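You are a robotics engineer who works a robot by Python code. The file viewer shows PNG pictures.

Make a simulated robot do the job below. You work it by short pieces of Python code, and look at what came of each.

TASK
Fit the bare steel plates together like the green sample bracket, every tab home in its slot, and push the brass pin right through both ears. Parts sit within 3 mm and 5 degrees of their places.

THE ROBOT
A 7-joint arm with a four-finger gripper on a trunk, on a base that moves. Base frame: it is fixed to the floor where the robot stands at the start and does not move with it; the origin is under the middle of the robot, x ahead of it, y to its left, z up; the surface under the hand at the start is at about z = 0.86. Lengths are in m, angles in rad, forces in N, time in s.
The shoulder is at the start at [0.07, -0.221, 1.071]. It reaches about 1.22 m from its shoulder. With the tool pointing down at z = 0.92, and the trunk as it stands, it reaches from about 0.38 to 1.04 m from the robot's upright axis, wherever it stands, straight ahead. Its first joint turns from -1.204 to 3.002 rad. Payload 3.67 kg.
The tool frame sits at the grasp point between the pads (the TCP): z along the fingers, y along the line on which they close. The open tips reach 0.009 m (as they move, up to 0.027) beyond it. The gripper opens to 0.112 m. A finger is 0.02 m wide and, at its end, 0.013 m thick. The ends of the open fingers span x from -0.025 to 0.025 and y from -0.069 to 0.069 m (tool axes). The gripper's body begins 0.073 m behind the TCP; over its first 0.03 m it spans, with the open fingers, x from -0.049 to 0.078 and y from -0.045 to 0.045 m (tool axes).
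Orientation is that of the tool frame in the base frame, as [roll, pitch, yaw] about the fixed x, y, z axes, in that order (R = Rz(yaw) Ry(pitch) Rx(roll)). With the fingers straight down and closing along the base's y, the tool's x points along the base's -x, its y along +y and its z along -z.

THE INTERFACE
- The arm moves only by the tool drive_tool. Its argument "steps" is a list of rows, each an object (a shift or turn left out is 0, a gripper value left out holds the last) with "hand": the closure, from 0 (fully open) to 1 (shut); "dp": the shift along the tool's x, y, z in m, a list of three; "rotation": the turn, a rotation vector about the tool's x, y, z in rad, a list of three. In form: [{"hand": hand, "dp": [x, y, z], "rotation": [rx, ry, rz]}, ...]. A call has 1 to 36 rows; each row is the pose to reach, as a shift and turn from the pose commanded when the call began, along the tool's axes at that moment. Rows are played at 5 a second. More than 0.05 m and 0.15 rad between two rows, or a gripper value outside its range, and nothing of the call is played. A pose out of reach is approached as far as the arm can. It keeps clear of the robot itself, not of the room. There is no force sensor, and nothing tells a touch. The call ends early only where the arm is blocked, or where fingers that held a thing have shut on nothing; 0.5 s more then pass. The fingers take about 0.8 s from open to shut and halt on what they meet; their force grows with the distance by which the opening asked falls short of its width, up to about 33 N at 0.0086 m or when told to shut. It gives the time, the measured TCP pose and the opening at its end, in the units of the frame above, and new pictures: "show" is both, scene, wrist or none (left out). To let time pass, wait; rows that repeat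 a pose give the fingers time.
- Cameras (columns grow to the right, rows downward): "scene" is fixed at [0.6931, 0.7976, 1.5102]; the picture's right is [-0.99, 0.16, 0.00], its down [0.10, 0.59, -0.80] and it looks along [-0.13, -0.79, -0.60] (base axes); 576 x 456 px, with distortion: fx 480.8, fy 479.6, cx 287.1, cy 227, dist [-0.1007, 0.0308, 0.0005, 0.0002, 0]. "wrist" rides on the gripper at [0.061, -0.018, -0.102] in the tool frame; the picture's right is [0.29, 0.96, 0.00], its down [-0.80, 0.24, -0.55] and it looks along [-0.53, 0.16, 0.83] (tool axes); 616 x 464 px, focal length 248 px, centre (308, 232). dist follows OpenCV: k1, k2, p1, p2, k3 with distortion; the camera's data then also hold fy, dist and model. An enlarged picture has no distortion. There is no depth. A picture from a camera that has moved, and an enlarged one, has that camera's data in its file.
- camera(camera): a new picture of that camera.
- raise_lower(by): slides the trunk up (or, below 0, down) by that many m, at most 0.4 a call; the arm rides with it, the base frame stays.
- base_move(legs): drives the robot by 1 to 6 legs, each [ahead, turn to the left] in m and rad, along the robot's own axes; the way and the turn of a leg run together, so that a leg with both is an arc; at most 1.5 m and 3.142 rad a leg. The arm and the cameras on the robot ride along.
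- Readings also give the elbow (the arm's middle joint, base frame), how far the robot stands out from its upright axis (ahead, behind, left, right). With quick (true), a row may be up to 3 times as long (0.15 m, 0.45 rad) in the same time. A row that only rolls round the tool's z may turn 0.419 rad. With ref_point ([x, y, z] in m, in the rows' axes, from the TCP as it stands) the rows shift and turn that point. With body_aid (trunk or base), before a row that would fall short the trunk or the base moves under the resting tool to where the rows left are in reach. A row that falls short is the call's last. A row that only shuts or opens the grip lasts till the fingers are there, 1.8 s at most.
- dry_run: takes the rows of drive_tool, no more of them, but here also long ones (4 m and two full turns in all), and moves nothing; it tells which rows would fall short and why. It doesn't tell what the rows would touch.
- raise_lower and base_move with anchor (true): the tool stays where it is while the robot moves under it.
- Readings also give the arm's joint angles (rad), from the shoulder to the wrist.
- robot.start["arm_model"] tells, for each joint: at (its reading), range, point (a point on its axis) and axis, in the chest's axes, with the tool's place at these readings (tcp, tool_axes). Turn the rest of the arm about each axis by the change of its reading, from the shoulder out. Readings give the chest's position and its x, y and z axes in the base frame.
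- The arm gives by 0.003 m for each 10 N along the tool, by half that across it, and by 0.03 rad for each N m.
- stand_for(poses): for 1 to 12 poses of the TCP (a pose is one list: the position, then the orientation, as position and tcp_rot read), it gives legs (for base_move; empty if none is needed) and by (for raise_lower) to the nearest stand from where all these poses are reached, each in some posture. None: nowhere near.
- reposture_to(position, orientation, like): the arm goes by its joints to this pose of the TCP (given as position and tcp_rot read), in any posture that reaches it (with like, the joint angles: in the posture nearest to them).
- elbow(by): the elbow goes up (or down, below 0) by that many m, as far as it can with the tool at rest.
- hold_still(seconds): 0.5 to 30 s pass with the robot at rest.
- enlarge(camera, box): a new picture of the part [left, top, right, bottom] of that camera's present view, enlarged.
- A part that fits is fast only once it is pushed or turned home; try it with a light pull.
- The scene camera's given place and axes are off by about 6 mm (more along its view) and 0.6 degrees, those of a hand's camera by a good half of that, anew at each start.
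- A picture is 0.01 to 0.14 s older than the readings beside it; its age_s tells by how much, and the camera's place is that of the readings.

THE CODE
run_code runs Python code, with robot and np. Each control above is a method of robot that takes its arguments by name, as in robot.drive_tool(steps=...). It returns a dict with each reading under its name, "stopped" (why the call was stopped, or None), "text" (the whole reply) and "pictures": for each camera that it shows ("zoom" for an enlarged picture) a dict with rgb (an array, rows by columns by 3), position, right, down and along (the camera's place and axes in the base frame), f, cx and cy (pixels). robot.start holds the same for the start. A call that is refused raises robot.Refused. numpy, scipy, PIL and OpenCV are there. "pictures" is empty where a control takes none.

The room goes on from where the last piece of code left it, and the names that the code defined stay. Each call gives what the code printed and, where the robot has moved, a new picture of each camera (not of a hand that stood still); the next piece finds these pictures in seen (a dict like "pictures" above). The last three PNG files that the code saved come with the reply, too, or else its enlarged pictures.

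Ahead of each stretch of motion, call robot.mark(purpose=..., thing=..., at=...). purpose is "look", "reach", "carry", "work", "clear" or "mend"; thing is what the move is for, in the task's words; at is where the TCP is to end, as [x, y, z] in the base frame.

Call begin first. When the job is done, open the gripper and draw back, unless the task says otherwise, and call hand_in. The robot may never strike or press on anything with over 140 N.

Request:
begin()

```text
The code runs in /workdir/runs/start0.
t: 0.0
position: [0.6832, -0.2673, 1.1139]
tcp_rot: [3.141, 0.0, -3.141]
gripper_width: 0.1119
joint angles: [2.847, 0.087, -0.014, 1.827, -0.094, -1.019, 0.01]
elbow: [0.2585, -0.2714, 1.5541]
trunk travel left (down, up): [-0.519, 0.321]
robot x, y, heading: [-0.001, -0.0012, -0.001]
stands out: [0.736, 0.28, 0.3, 0.345]
chest position: [-0.0006, 0.0005, 1.071]
chest axes: [[1.0, 0.0, -0.0001], [0.0, 1.0, 0.0003], [0.0001, -0.0003, 1.0]]
at 0 s; pictures: scene, wrist
```

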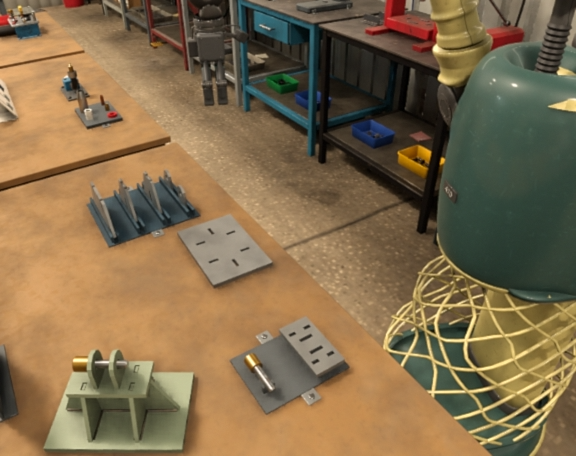

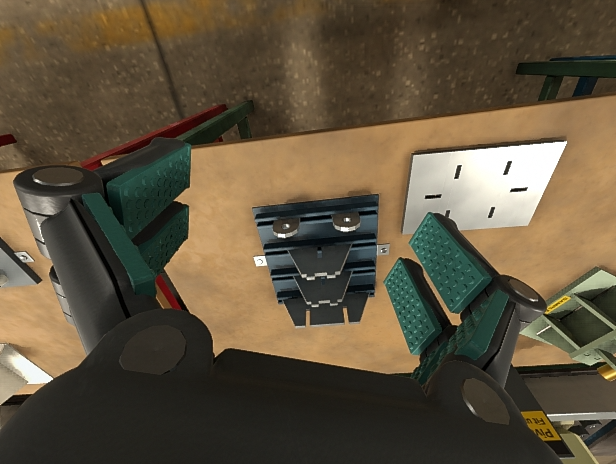

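```python
print(robot.start.keys())
for k,v in robot.start.items():
    if k not in('pictures',): print(k, v)
for c,p in robot.start['pictures'].items():
    print(c,{k:(v if k!='rgb' else v.shape) for k,v in p.items()})
a=robot.enlarge(camera='scene',box=[30,330,210,456])
b=robot.enlarge(camera='scene',box=[75,155,215,260])
c=robot.enlarge(camera='scene',box=[220,305,360,420])
print(a['text'])
print({k:(v if k!='rgb' else v.shape) for k,v in a['pictures']['zoom'].items()})
```

```text
dict_keys(['stopped', 'text', 't', 'position', 'tcp_rot', 'gripper_width', 'joint angles', 'elbow', 'trunk travel left (down, up)', 'robot x, y, heading', 'stands out', 'chest position', 'chest axes', 'pictures', 'arm_model'])
stopped None
text t: 0.0
position: [0.6832, -0.2673, 1.1139]
tcp_rot: [3.141, 0.0, -3.141]
gripper_width: 0.1119
joint angles: [2.847, 0.087, -0.014, 1.827, -0.094, -1.019, 0.01]
elbow: [0.2585, -0.2714, 1.5541]
trunk travel left (down, up): [-0.519, 0.321]
robot x, y, heading: [-0.001, -0.0012, -0.001]
stands out: [0.736, 0.28, 0.3, 0.345]
chest position: [-0.0006, 0.0005, 1.071]
chest axes: [[1.0, 0.0, -0.0001], [0.0, 1.0, 0.0003], [0.0001, -0.0003, 1.0]]
t 0.0
position [0.6832, -0.2673, 1.1139]
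tcp_rot [3.141, 0.0, -3.141]
gripper_width 0.1119
joint angles [2.847, 0.087, -0.014, 1.827, -0.094, -1.019, 0.01]
elbow [0.2585, -0.2714, 1.5541]
trunk travel left (down, up) [-0.519, 0.321]
robot x, y, heading [-0.001, -0.0012, -0.001]
stands out [0.736, 0.28, 0.3, 0.345]
chest position [-0.0006, 0.0005, 1.071]
chest axes [[1.0, 0.0, -0.0001], [0.0, 1.0, 0.0003], [0.0001, -0.0003, 1.0]]
arm_model {'at': [2.84593, 0.08762, -0.01361, 1.82684, -0.0939, -1.01892, 0.01065], 'range': [[-1.15192, 2.96706], [-0.40143, 2.56563], [-2.56563, 2.56563], [0.03491, 2.51327], [-2.86234, 2.86234], [-2.00713, 2.00713], [-3.00197, 3.00197]], 'point': [[0.0698, -0.1358, 0.0001], [0.0698, -0.2211, 0.0002], [0.1151, -0.2347, 0.1488], [0.2557, -0.267, 0.485], [0.4056, -0.2689, 0.4355], [0.6835, -0.266, 0.2644], [0.6836, -0.266, 0.2094]], 'axis': [[0.0, -1.0, 0.0003], [0.9566, -0.0001, -0.2913], [0.2902, -0.0872, 0.953], [0.0386, 0.9961, 0.0794], [0.8516, 0.0088, -0.5242], [0.0106, -0.9999, 0.0004], [0.0002, -0.0004, -1.0]], 'slides': [False, False, False, False, False, False, False], 'tcp': [0.6836, -0.2661, 0.0429], 'tool_axes': [[-1.0, 0.0, -0.0002], [0.0, 1.0, -0.0004], [0.0002, -0.0004, -1.0]]}
scene {'position': array([0.6931, 0.7976, 1.5102]), 'right': array([-0.9863,  0.1647,  0.    ]), 'down': array([ 0.0987,  0.5908, -0.8007]), 'along': array([-0.1319, -0.7898, -0.599 ]), 'f': 480.8, 'cx': 287.1, 'cy': 227.0, 'fy': 479.6, 'dist': array([-0.1007,  0.0308,  0.0005,  0.0002,  0.    ]), 'model': 'radial', 'age_s': 0.03, 'rgb': (456, 576, 3)}
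wrist {'position': array([ 0.6213, -0.2861,  1.2159]), 'right': array([-0.2887,  0.9574,  0.    ]), 'down': array([0.7969, 0.2403, 0.5544]), 'along': array([ 0.5307,  0.16  , -0.8322]), 'f': 248.5, 'cx': 308.0, 'cy': 232.0, 'age_s': 0.054, 'rgb': (464, 616, 3)}
3.00 times; it has an f, cx and cy of its own
{'position': array([0.6931, 0.7976, 1.5102]), 'right': array([-0.9863,  0.1647,  0.    ]), 'down': array([ 0.0987,  0.5908, -0.8007]), 'along': array([-0.1319, -0.7898, -0.599 ]), 'f': 1441.3, 'cx': 808.7, 'cy': -277.0, 'age_s': 0.03, 'rgb': (454, 576, 3)}
at 0 s; pictures: 002_zoom.png, 003_zoom.png, 004_zoom.png
```

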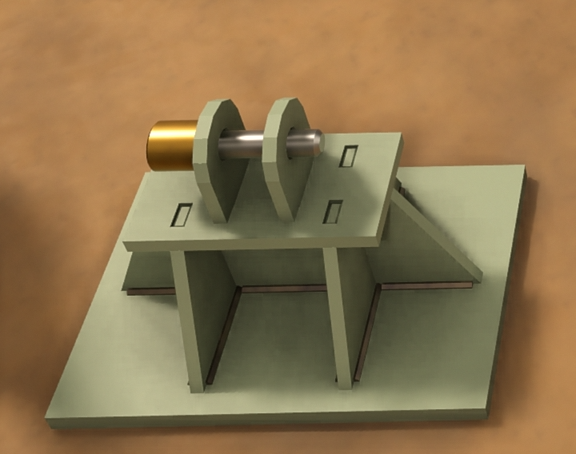

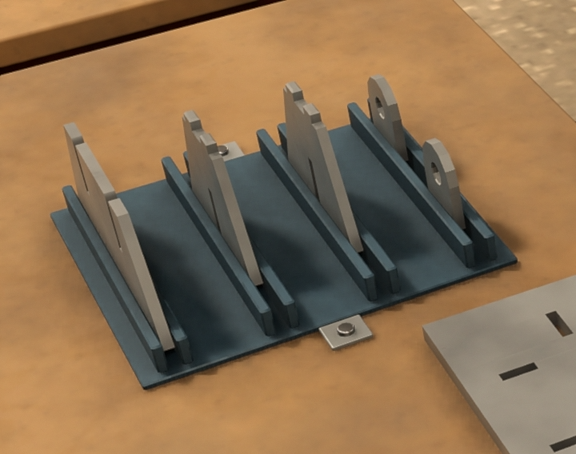

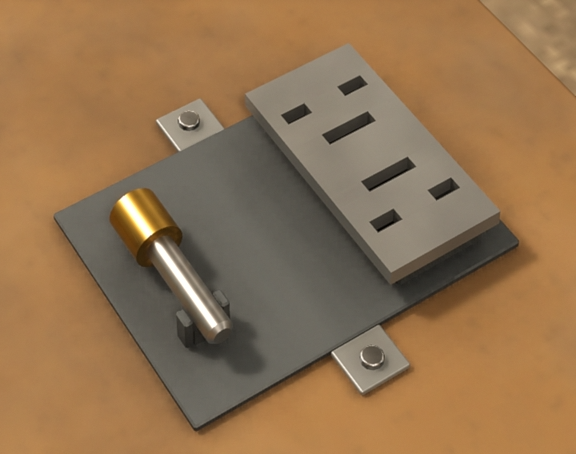

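```python
Z={}
Z['s_green']=a['pictures']['zoom'];Z['s_rack']=b['pictures']['zoom'];Z['s_tray']=c['pictures']['zoom']
Z['s_base']=robot.enlarge(camera='scene',box=[170,205,280,292])['pictures']['zoom']
Z['w0_rack']=robot.enlarge(camera='wrist',box=[230,185,420,335])['pictures']['zoom']
Z['w0_base']=robot.enlarge(camera='wrist',box=[395,115,575,250])['pictures']['zoom']
```

```text
at 0 s; pictures: 005_zoom.png, 006_zoom.png, 007_zoom.png
```

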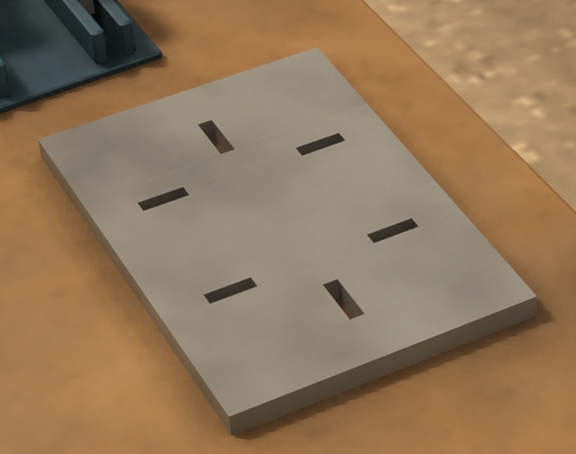

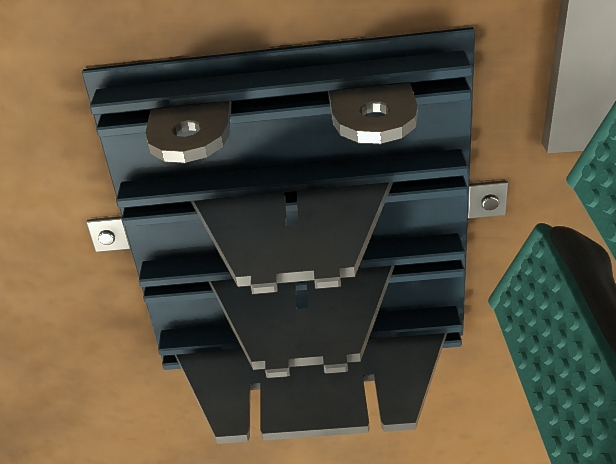

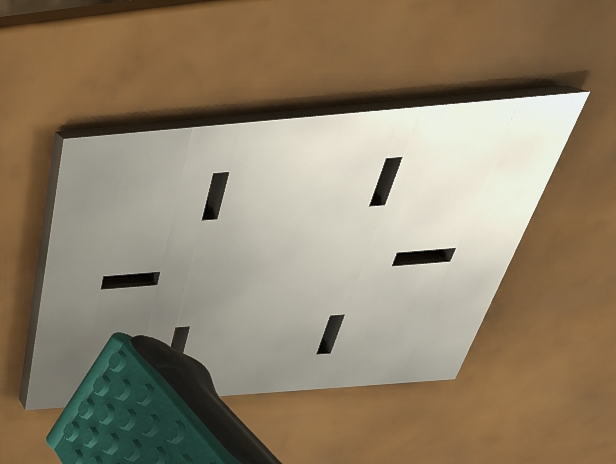

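```python
import cv2, os
from PIL import Image
from scipy.spatial.transform import Rotation as Rot
from scipy.optimize import least_squares
np.set_printoptions(precision=4,suppress=True,linewidth=150)
def zoom(cam,box,name=None):
    p=robot.enlarge(camera=cam,box=[float(x) for x in box])['pictures']['zoom']
    if name: Z[name]=p
    return p
def ray(p,uv):
    u,v=uv
    if 'dist' in p:
        K=np.array([[p['f'],0,p['cx']],[0,p['fy'],p['cy']],[0,0,1]])
        x,y=cv2.undistortPoints(np.array([[[u,v]]],float),K,np.array(p['dist']))[0,0]
    else:
        x=(u-p['cx'])/p['f'];y=(v-p['cy'])/p['f']
    d=x*p['right']+y*p['down']+p['along']
    return np.array(p['position'],float),d/np.linalg.norm(d)
def onz(p,uv,z):
    o,d=ray(p,uv);return o+d*(z-o[2])/d[2]
def proj(p,X):
    X=np.atleast_2d(X)-p['position']
    x=X@p['right'];y=X@p['down'];z=X@p['along']
    x=x/z;y=y/z
    fy=p.get('fy',p['f'])
    if 'dist' in p:
        k1,k2,p1,p2,k3=p['dist'];r=x*x+y*y;s=1+k1*r+k2*r*r+k3*r**3
        x,y=x*s+2*p1*x*y+p2*(r+2*x*x),y*s+p1*(r+2*y*y)+2*p2*x*y
    return np.c_[p['cx']+p['f']*x,p['cy']+fy*y]
def tri(obs):
    A=np.zeros((3,3));b=np.zeros(3);rs=[]
    for p,uv in obs:
        o,d=ray(p,uv);M=np.eye(3)-np.outer(d,d);A+=M;b+=M@o;rs.append((o,M))
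    X=np.linalg.solve(A,b)
    return X,[round(float(np.linalg.norm(M@(X-o)))*1000,2) for o,M in rs]
zoom('wrist',[500,255,616,385],'w0_green')
zoom('scene',[60,340,156,416],'s_green2')
zoom('wrist',[480,370,616,464])
for s,w in [((40,141),(25,409)),((317,48),(63,138)),((537,297),(589,92)),((231,415),(455,379))]:
    print(tri([(Z['s_base'],s),(Z['w0_base'],w)]))
```

```text
(array([ 0.7965, -0.0677,  0.8717]), [2.71, 2.71])
(array([ 0.6751, -0.1169,  0.8706]), [1.69, 1.69])
(array([0.6011, 0.0693, 0.8728]), [0.19, 0.19])
(array([0.7226, 0.1175, 0.8744]), [1.2, 1.2])
at 0 s; pictures: 008_zoom.png, 009_zoom.png, 010_zoom.png
```

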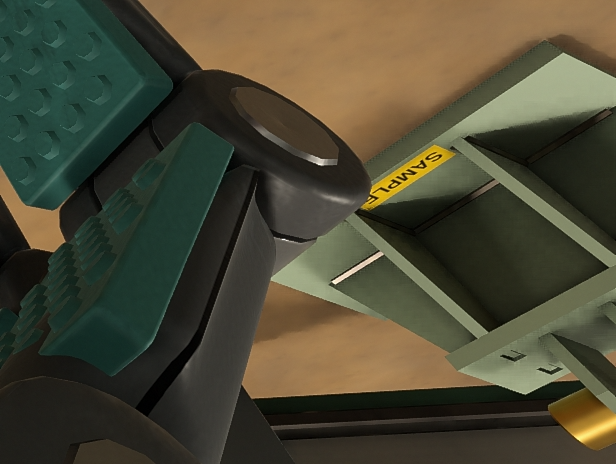

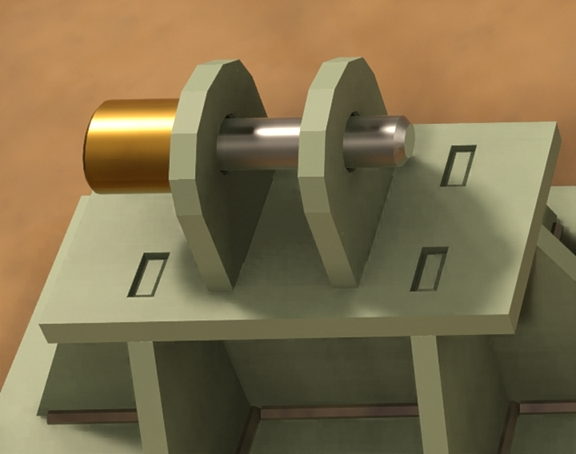

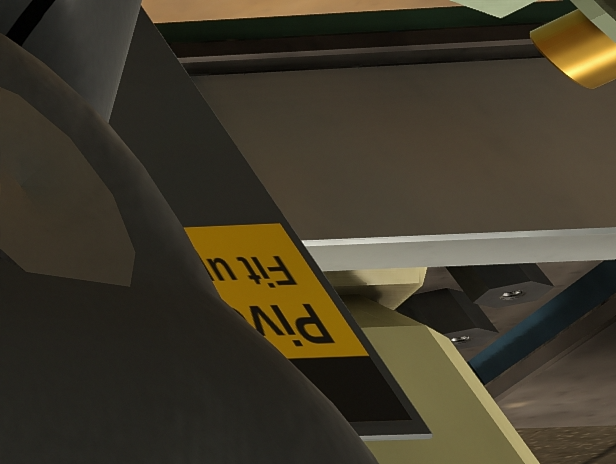

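```python
import time
t=time.time()
zoom('wrist',[275,262,378,339],'w0_spine')
zoom('wrist',[265,205,368,282],'w0_ears')
zoom('scene',[82,170,178,246],'s_rack2')
print(time.time()-t)
for k in ['w0_spine','w0_ears','s_rack2']: print({a:b for a,b in Z[k].items() if a!='rgb'})
print(os.listdir('.'))
```

```text
2.4570999145507812
{'position': array([ 0.6213, -0.2861,  1.2159]), 'right': array([-0.2887,  0.9574,  0.    ]), 'down': array([0.7969, 0.2403, 0.5544]), 'along': array([ 0.5307,  0.16  , -0.8322]), 'f': 1486.2, 'cx': 197.4, 'cy': -177.7, 'age_s': 0.054}
{'position': array([ 0.6213, -0.2861,  1.2159]), 'right': array([-0.2887,  0.9574,  0.    ]), 'down': array([0.7969, 0.2403, 0.5544]), 'along': array([ 0.5307,  0.16  , -0.8322]), 'f': 1486.2, 'cx': 257.2, 'cy': 163.2, 'age_s': 0.054}
{'position': array([0.6931, 0.7976, 1.5102]), 'right': array([-0.9863,  0.1647,  0.    ]), 'down': array([ 0.0987,  0.5908, -0.8007]), 'along': array([-0.1319, -0.7898, -0.599 ]), 'f': 2784.2, 'cx': 1211.1, 'cy': 340.0, 'age_s': 0.03}
['now.json', '.link', '.new', '.mark', '.shown', 'printed.txt', 'pics']
at 0 s; pictures: 011_zoom.png, 012_zoom.png, 013_zoom.png
```

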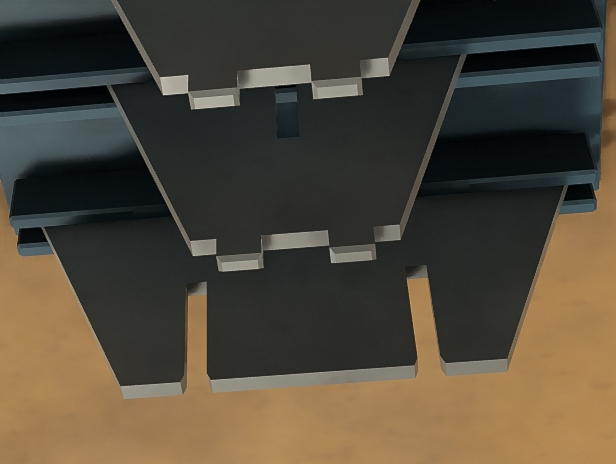

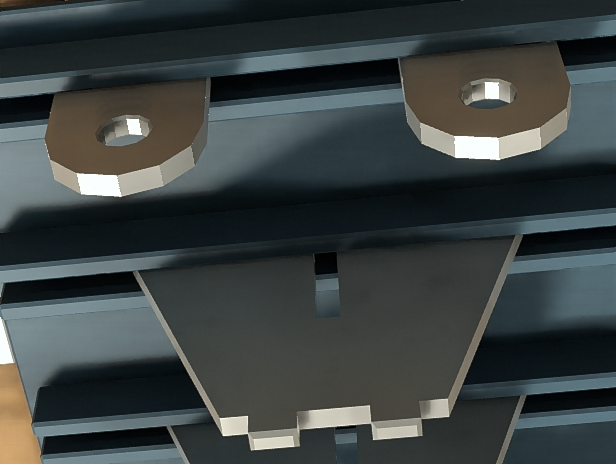

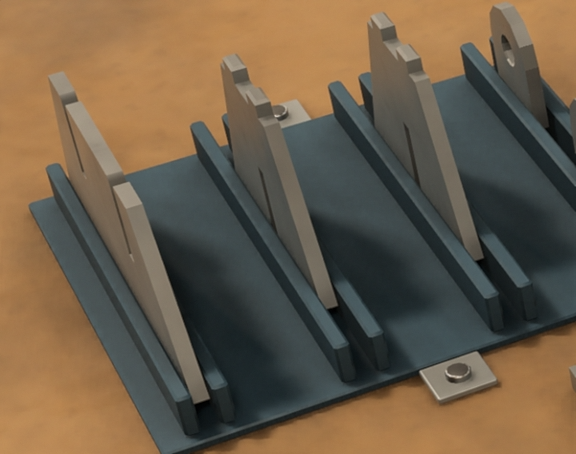

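```python
S=Z['s_rack2'];W=Z['w0_spine']
for n,s,w in [('sp ymin far',(48,75),(124,399)),('sp ymin near',(64,71),(122,386)),('sp ymax far',(122,208),(505,372)),('sp ymax near',(141,204),(508,358)),
              ('rib2 ymax shoulder near',(280,122),(401,225)),('rib2 ymax shoulder far',(264,126),(399,239)),
              ('rib1 ymax shoulder near',(430,78),(390,58)),('rib1 ymax shoulder far',(414,82),(389,75)),
              ]:
    print(n,tri([(S,s),(W,w)]))
print('base slots (scene, z=.872)')
Sb=Z['s_base'];Wb=Z['w0_base']
sl_s={'A':[(198,124),(212,120),(235,150),(220,154)],'B':[(323,284),(338,279),(365,315),(349,320)],
'a1':[(138,202),(184,187),(189,195),(143,211)],'a2':[(296,148),(340,133),(345,141),(301,156)],
'b1':[(204,295),(252,278),(257,286),(209,304)],'b2':[(367,235),(412,219),(418,227),(373,244)]}
cs=np.array([onz(Sb,p,.872) for p in [(40,141),(317,48),(537,297),(231,415)]]);c0=cs.mean(0)
u=(cs[2]+cs[3]-cs[0]-cs[1]);print(np.linalg.norm(u)/2);u/=np.linalg.norm(u);v=np.cross([0,0,1],u)
print(c0,u,v,(cs-c0)@u,(cs-c0)@v)
for k,ps in sl_s.items():
    P=np.array([onz(Sb,p,.872) for p in ps]);print(k,P.mean(0),((P-c0)@u*1000).round(1),((P-c0)@v*1000).round(1))
```

```text
sp ymin far (array([ 0.9891, -0.1959,  0.9458]), [3.71, 3.71])
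sp ymin near (array([ 0.9835, -0.1981,  0.9457]), [3.71, 3.71])
sp ymax far (array([ 0.9469, -0.0941,  0.9456]), [2.95, 2.95])
sp ymax near (array([ 0.9406, -0.0959,  0.9455]), [3.07, 3.07])
rib2 ymax shoulder near (array([ 0.8967, -0.1452,  0.9455]), [3.5, 3.5])
rib2 ymax shoulder far (array([ 0.9024, -0.1436,  0.9453]), [3.4, 3.4])
rib1 ymax shoulder near (array([ 0.8426, -0.1689,  0.9449]), [3.41, 3.41])
rib1 ymax shoulder far (array([ 0.8484, -0.167 ,  0.9447]), [3.18, 3.18])
base slots (scene, z=.872)
0.1957279382193609
[0.6974 0.0009 0.872 ] [-0.3705  0.9288  0.    ] [-0.9288 -0.3705  0.    ] [-0.0974 -0.0983  0.0984  0.0973] [-0.0649  0.0649  0.0648 -0.0648]
A [ 0.7203 -0.0561  0.872 ] [-73.8 -73.4 -49.  -49.7] [-3.   3.3  3.  -3.6]
B [0.6753 0.0573 0.872 ] [48.1 48.4 73.1 72.5] [-3.3  3.1  2.6 -4. ]
a1 [ 0.7432 -0.0175  0.872 ] [-37.6 -36.9 -31.  -31. ] [-45.5 -25.4 -25.8 -46. ]
a2 [ 0.677  -0.0436  0.872 ] [-36.9 -36.7 -30.6 -30.9] [25.5 46.  45.3 24.9]
b1 [0.7186 0.0449 0.872 ] [29.9 30.3 35.8 35.9] [-45.9 -25.6 -25.9 -46.4]
b2 [0.6526 0.0188 0.872 ] [30.  30.4 36.2 36.3] [25.1 45.3 45.1 24.6]
at 0 s; pictures: none, as the robot has not moved
```

```python
def mosaic(cam,box,name=None,mag=6.0):
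    W0,H0=(576,456) if cam=='scene' else (616,464)
    tw,th=W0/mag,H0/mag
    l,t,r,b=box
    l=max(0,l);t=max(0,t);r=min(W0,r);b=min(H0,b)
    def starts(a,b,w,M):
        if b-a<=w: return [min(max((a+b-w)/2,0),M-w)]
        n=int(np.ceil((b-a-w)/(w*0.93)))+1
        return list(np.linspace(a,b-w,n))
    tiles=[zoom(cam,[x,y,min(x+tw,W0),min(y+th,H0)]) for y in starts(t,b,th,H0) for x in starts(l,r,tw,W0)]
    F=(480.8 if cam=='scene' else 248.5)*mag
    x0=min(-p['cx']/p['f'] for p in tiles);x1=max((p['rgb'].shape[1]-p['cx'])/p['f'] for p in tiles)
    y0=min(-p['cy']/p['f'] for p in tiles);y1=max((p['rgb'].shape[0]-p['cy'])/p['f'] for p in tiles)
    cx,cy=-x0*F,-y0*F;Wd,Hd=int((x1-x0)*F),int((y1-y0)*F)
    acc=np.zeros((Hd,Wd,3),np.float32);ws=np.zeros((Hd,Wd),np.float32)
    for p in tiles:
        s=F/p['f'];h,w=p['rgb'].shape[:2]
        M=np.array([[s,0,cx-0.5+s*(0.5-p['cx'])],[0,s,cy-0.5+s*(0.5-p['cy'])]])
        wx=np.clip(np.minimum(np.arange(w),np.arange(w)[::-1])/15,0.001,1);wy=np.clip(np.minimum(np.arange(h),np.arange(h)[::-1])/15,0.001,1)
        wt=cv2.warpAffine(np.outer(wy,wx).astype(np.float32),M,(Wd,Hd))
        acc+=cv2.warpAffine(p['rgb'].astype(np.float32),M,(Wd,Hd),flags=cv2.INTER_CUBIC,borderMode=cv2.BORDER_REPLICATE)*wt[...,None];ws+=wt
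    img=np.clip(acc/np.maximum(ws,1e-9)[...,None],0,255).astype(np.uint8)
    q={k:np.array(tiles[0][k]) for k in('position','right','down','along')};q.update(f=F,cx=cx,cy=cy,rgb=img,cam=cam)
    if name: Z[name]=q
    return q
def show(p,box=None,fn='v.png',scale=1,gamma=1.0,pts=None,segs=None,grid=0):
    img=p['rgb'];H,W=img.shape[:2]
    if box is None: box=[0,0,W,H]
    l,t,r,b=[int(x) for x in box];l=max(l,0);t=max(t,0);r=min(r,W);b=min(b,H)
    im=img[t:b,l:r]
    if gamma!=1: im=(255*(im/255.)**gamma).astype(np.uint8)
    im=cv2.resize(im,None,fx=scale,fy=scale,interpolation=cv2.INTER_CUBIC if scale>1 else cv2.INTER_AREA).copy()
    cv=lambda q:(int(round(((q[0]-l)*scale-0.5)*16)),int(round(((q[1]-t)*scale-0.5)*16)))
    if grid:
        for x in range((l//grid+1)*grid,r,grid):
            X=int((x-l)*scale);cv2.line(im,(X,0),(X,8),(0,255,255),1);cv2.putText(im,str(x),(X+2,18),0,0.35,(0,255,255),1)
        for y in range((t//grid+1)*grid,b,grid):
            Y=int((y-t)*scale);cv2.line(im,(0,Y),(8,Y),(0,255,255),1);cv2.putText(im,str(y),(10,Y+4),0,0.35,(0,255,255),1)
    if segs is not None:
        for s in segs:
            q=proj(p,np.array(s[:2]))
            if np.abs(q).max()<1e5: cv2.line(im,cv(q[0]),cv(q[1]),(255,0,0),1,cv2.LINE_AA,4)
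    if pts is not None:
        for q in pts: cv2.circle(im,cv(q),14,(0,255,0),-1,cv2.LINE_AA,4)
    Image.fromarray(im).save(fn)
t=time.time()
mosaic('scene',[30,150,365,456],'S0')
mosaic('wrist',[10,110,616,400],'W0')
print(time.time()-t,Z['S0']['rgb'].shape,Z['W0']['rgb'].shape)
show(Z['S0'],fn='a.png',scale=0.6,grid=200);show(Z['W0'],fn='b.png',scale=0.4,grid=200)
```

```text
46.183393478393555 (1927, 2111, 3) (1740, 3636, 3)
at 0 s; pictures: a.png, b.png
```

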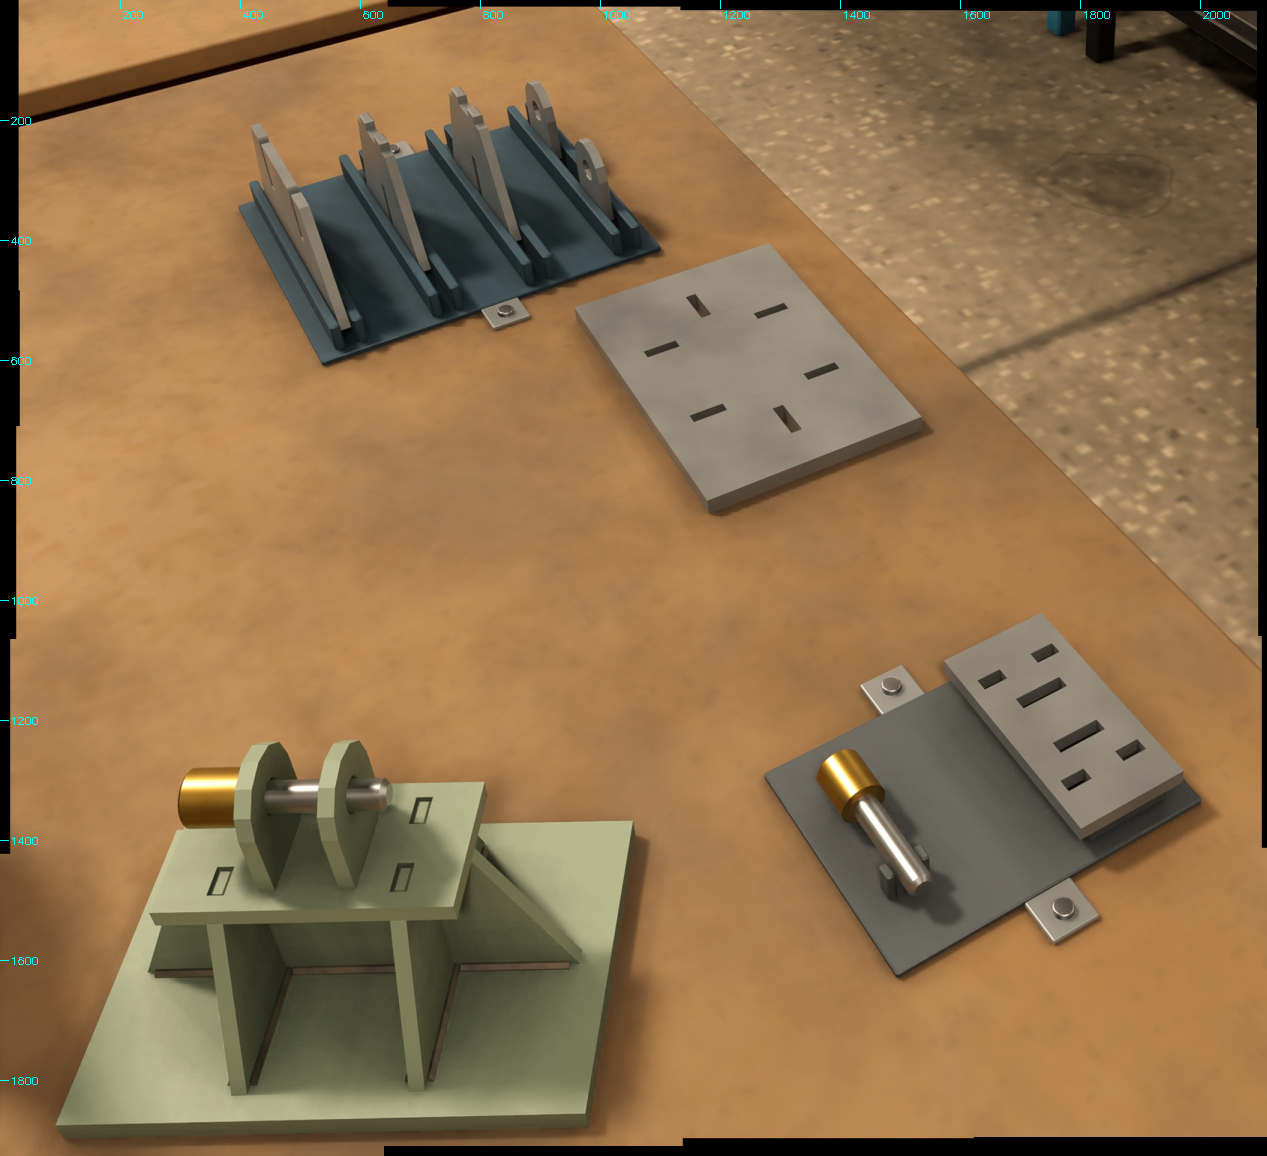

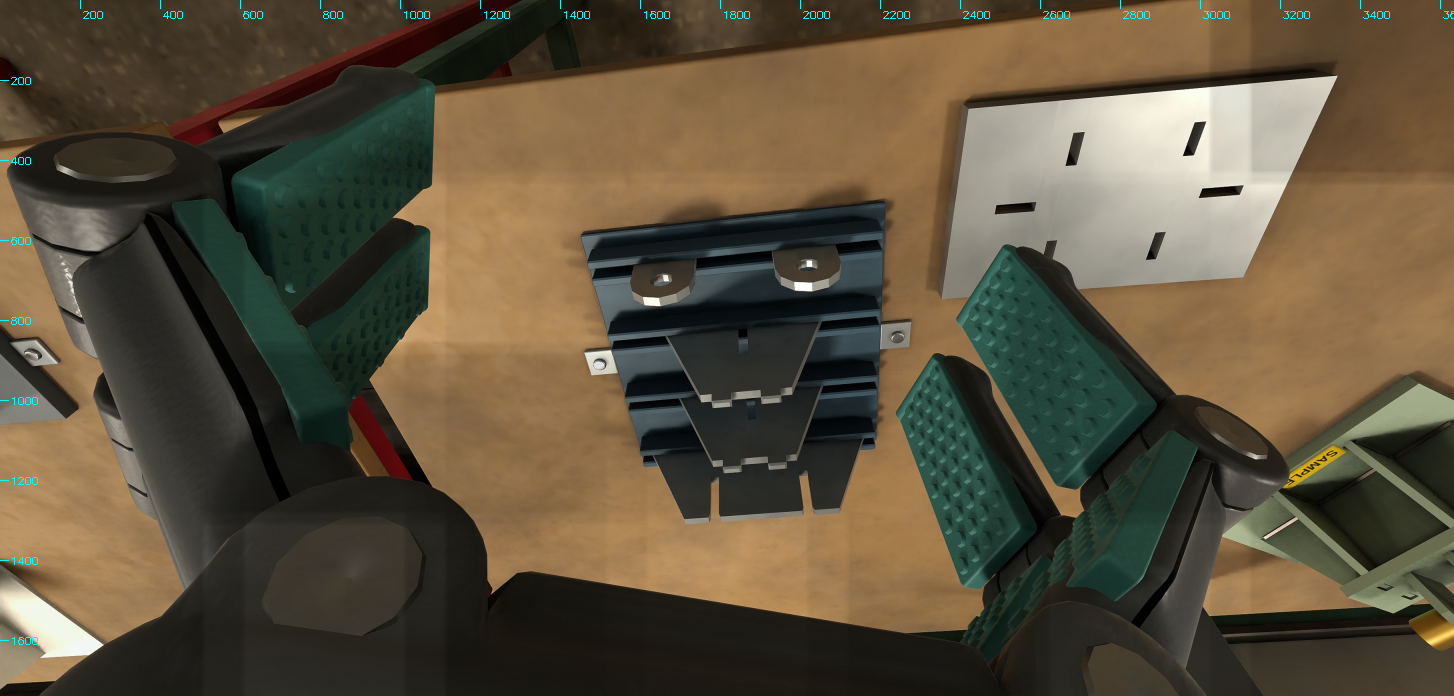

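```python
S0=Z['S0'];W0=Z['W0']
def onplane(p,uv,P0,n):
    o,d=ray(p,uv);return o+d*((P0-o)@n)/(d@n)
g=[onz(S0,np.array(q)/0.6,.872) for q in [(56,1126),(587,1114),(633,821)]]
gu=g[1]-g[0];gv=g[2]-g[1];print(np.linalg.norm(gu),np.linalg.norm(gv));gu/=np.linalg.norm(gu);gv=np.cross([0,0,1],gu);gc=(g[0]+g[2])/2
print(gc,gu,np.degrees(np.arctan2(gu[1],gu[0])))
Rg=np.array([gu,gv,[0,0,1]])
L=lambda X:(Rg@(X-gc)*1000).round(1)
print('base bottom',L(onplane(S0,np.array((587,1127))/.6,g[1],gv)))
for z in (.944,.948,.952,.956):
    print(z,[L(onz(S0,np.array(q)/0.6,z)) for q in [(149,913),(457,907),(487,782)]])
G=Z['s_green2']
print('pin tip',L(onplane(G,(409,142),gc,gv)),'head top/bot',L(onplane(G,(105,100),gc,gv)),L(onplane(G,(96,192),gc,gv)))
print('spine end',L(onplane(Z['s_green'],(481,282),gc-0.003*gv,gv)))
print('rib end',L(onz(Z['s_green'],(338,390),.872)),L(onz(Z['s_green'],(352,390),.872)))
# rack, wrist view: planes
ru=np.array([np.cos(np.radians(112)),np.sin(np.radians(112)),0]);rn=np.cross(ru,[0,0,1])
W=Z['w0_spine']
P0=onz(W,(313,372),.9456);print('spine',P0)
for q in [(122,386),(182,382),(187,283),(207,282),(211,380),(414,365),(407,266),(427,265),(446,363),(508,358),(42,227),(565,186)]:
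    X=onplane(W,q,P0,rn);print(q,round((X-P0)@ru*1000,1),round((X[2]-P0[2])*1000,1))
P0=onz(W,(295,233),.9456);print('rib2',P0)
for q in [(191,241),(216,240),(217,256),(262,253),(262,236),(329,231),(331,248),(375,244),(375,227),(401,225),(107,86),(462,55),(277,138),(299,137)]:
    X=onplane(W,q,P0,rn);print(q,round((X-P0)@ru*1000,1),round((X[2]-P0[2])*1000,1))
print('rib1',onz(W,(274,67),.9456))
show(S0,[820,110,1120,440],'a.png',3,grid=50,gamma=0.7)
show(S0,[1540,1000,2020,1440],'b.png',2,grid=50,gamma=0.7)
show(S0,[1330,1220,1630,1560],'c.png',3,grid=50,gamma=0.7)
```

```text
0.19788670568838115 0.1305813806492627
[0.87   0.3637 0.872 ] [-0.9899  0.1418  0.    ] 171.84626657187098
base bottom [ 97.8 -65.3  -9.5]
0.944 [array([-58.7, -23.9,  72. ]), array([ 54.4, -24. ,  72. ]), array([54.2, 32. , 72. ])]
0.948 [array([-56.6, -26.6,  76. ]), array([ 55.6, -26.7,  76. ]), array([55.4, 28.9, 76. ])]
0.952 [array([-54.5, -29.3,  80. ]), array([ 56.9, -29.4,  80. ]), array([56.7, 25.8, 80. ])]
0.956 [array([-52.4, -31.9,  84. ]), array([ 58.2, -32.1,  84. ]), array([58. , 22.7, 84. ])]
pin tip [ 30.5   0.  106.9] head top/bot [-36.7   0.  124.7] [-48.2   0.   90. ]
spine end [86.8 -3.   1.6]
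rib end [ 29.8 -54.9   0. ] [ 36.2 -55.1   0. ]
spine [ 0.9674 -0.1467  0.9456]
(122, 386) -55.7 1.0
(182, 382) -38.2 0.8
(187, 283) -36.9 -34.5
(207, 282) -30.7 -34.4
(211, 380) -29.7 0.7
(414, 365) 29.2 -0.4
(407, 266) 31.4 -35.9
(427, 265) 37.5 -35.8
(446, 363) 38.5 -0.5
(508, 358) 56.4 -1.0
(42, 227) -84.7 -60.6
(565, 186) 85.5 -64.0
rib2 [ 0.9127 -0.1709  0.9456]
(191, 241) -28.0 0.5
(216, 240) -21.2 0.7
(217, 256) -21.0 6.1
(262, 253) -9.1 6.0
(262, 236) -8.9 0.3
(329, 231) 9.1 0.0
(331, 248) 9.2 5.8
(375, 244) 20.9 5.3
(375, 227) 21.4 -0.4
(401, 225) 28.4 -0.5
(107, 86) -53.8 -61.2
(462, 55) 54.0 -64.3
(277, 138) -3.3 -35.1
(299, 137) 3.1 -34.9
rib1 [ 0.8573 -0.1953  0.9456]
at 0 s; pictures: a.png, b.png, c.png
```

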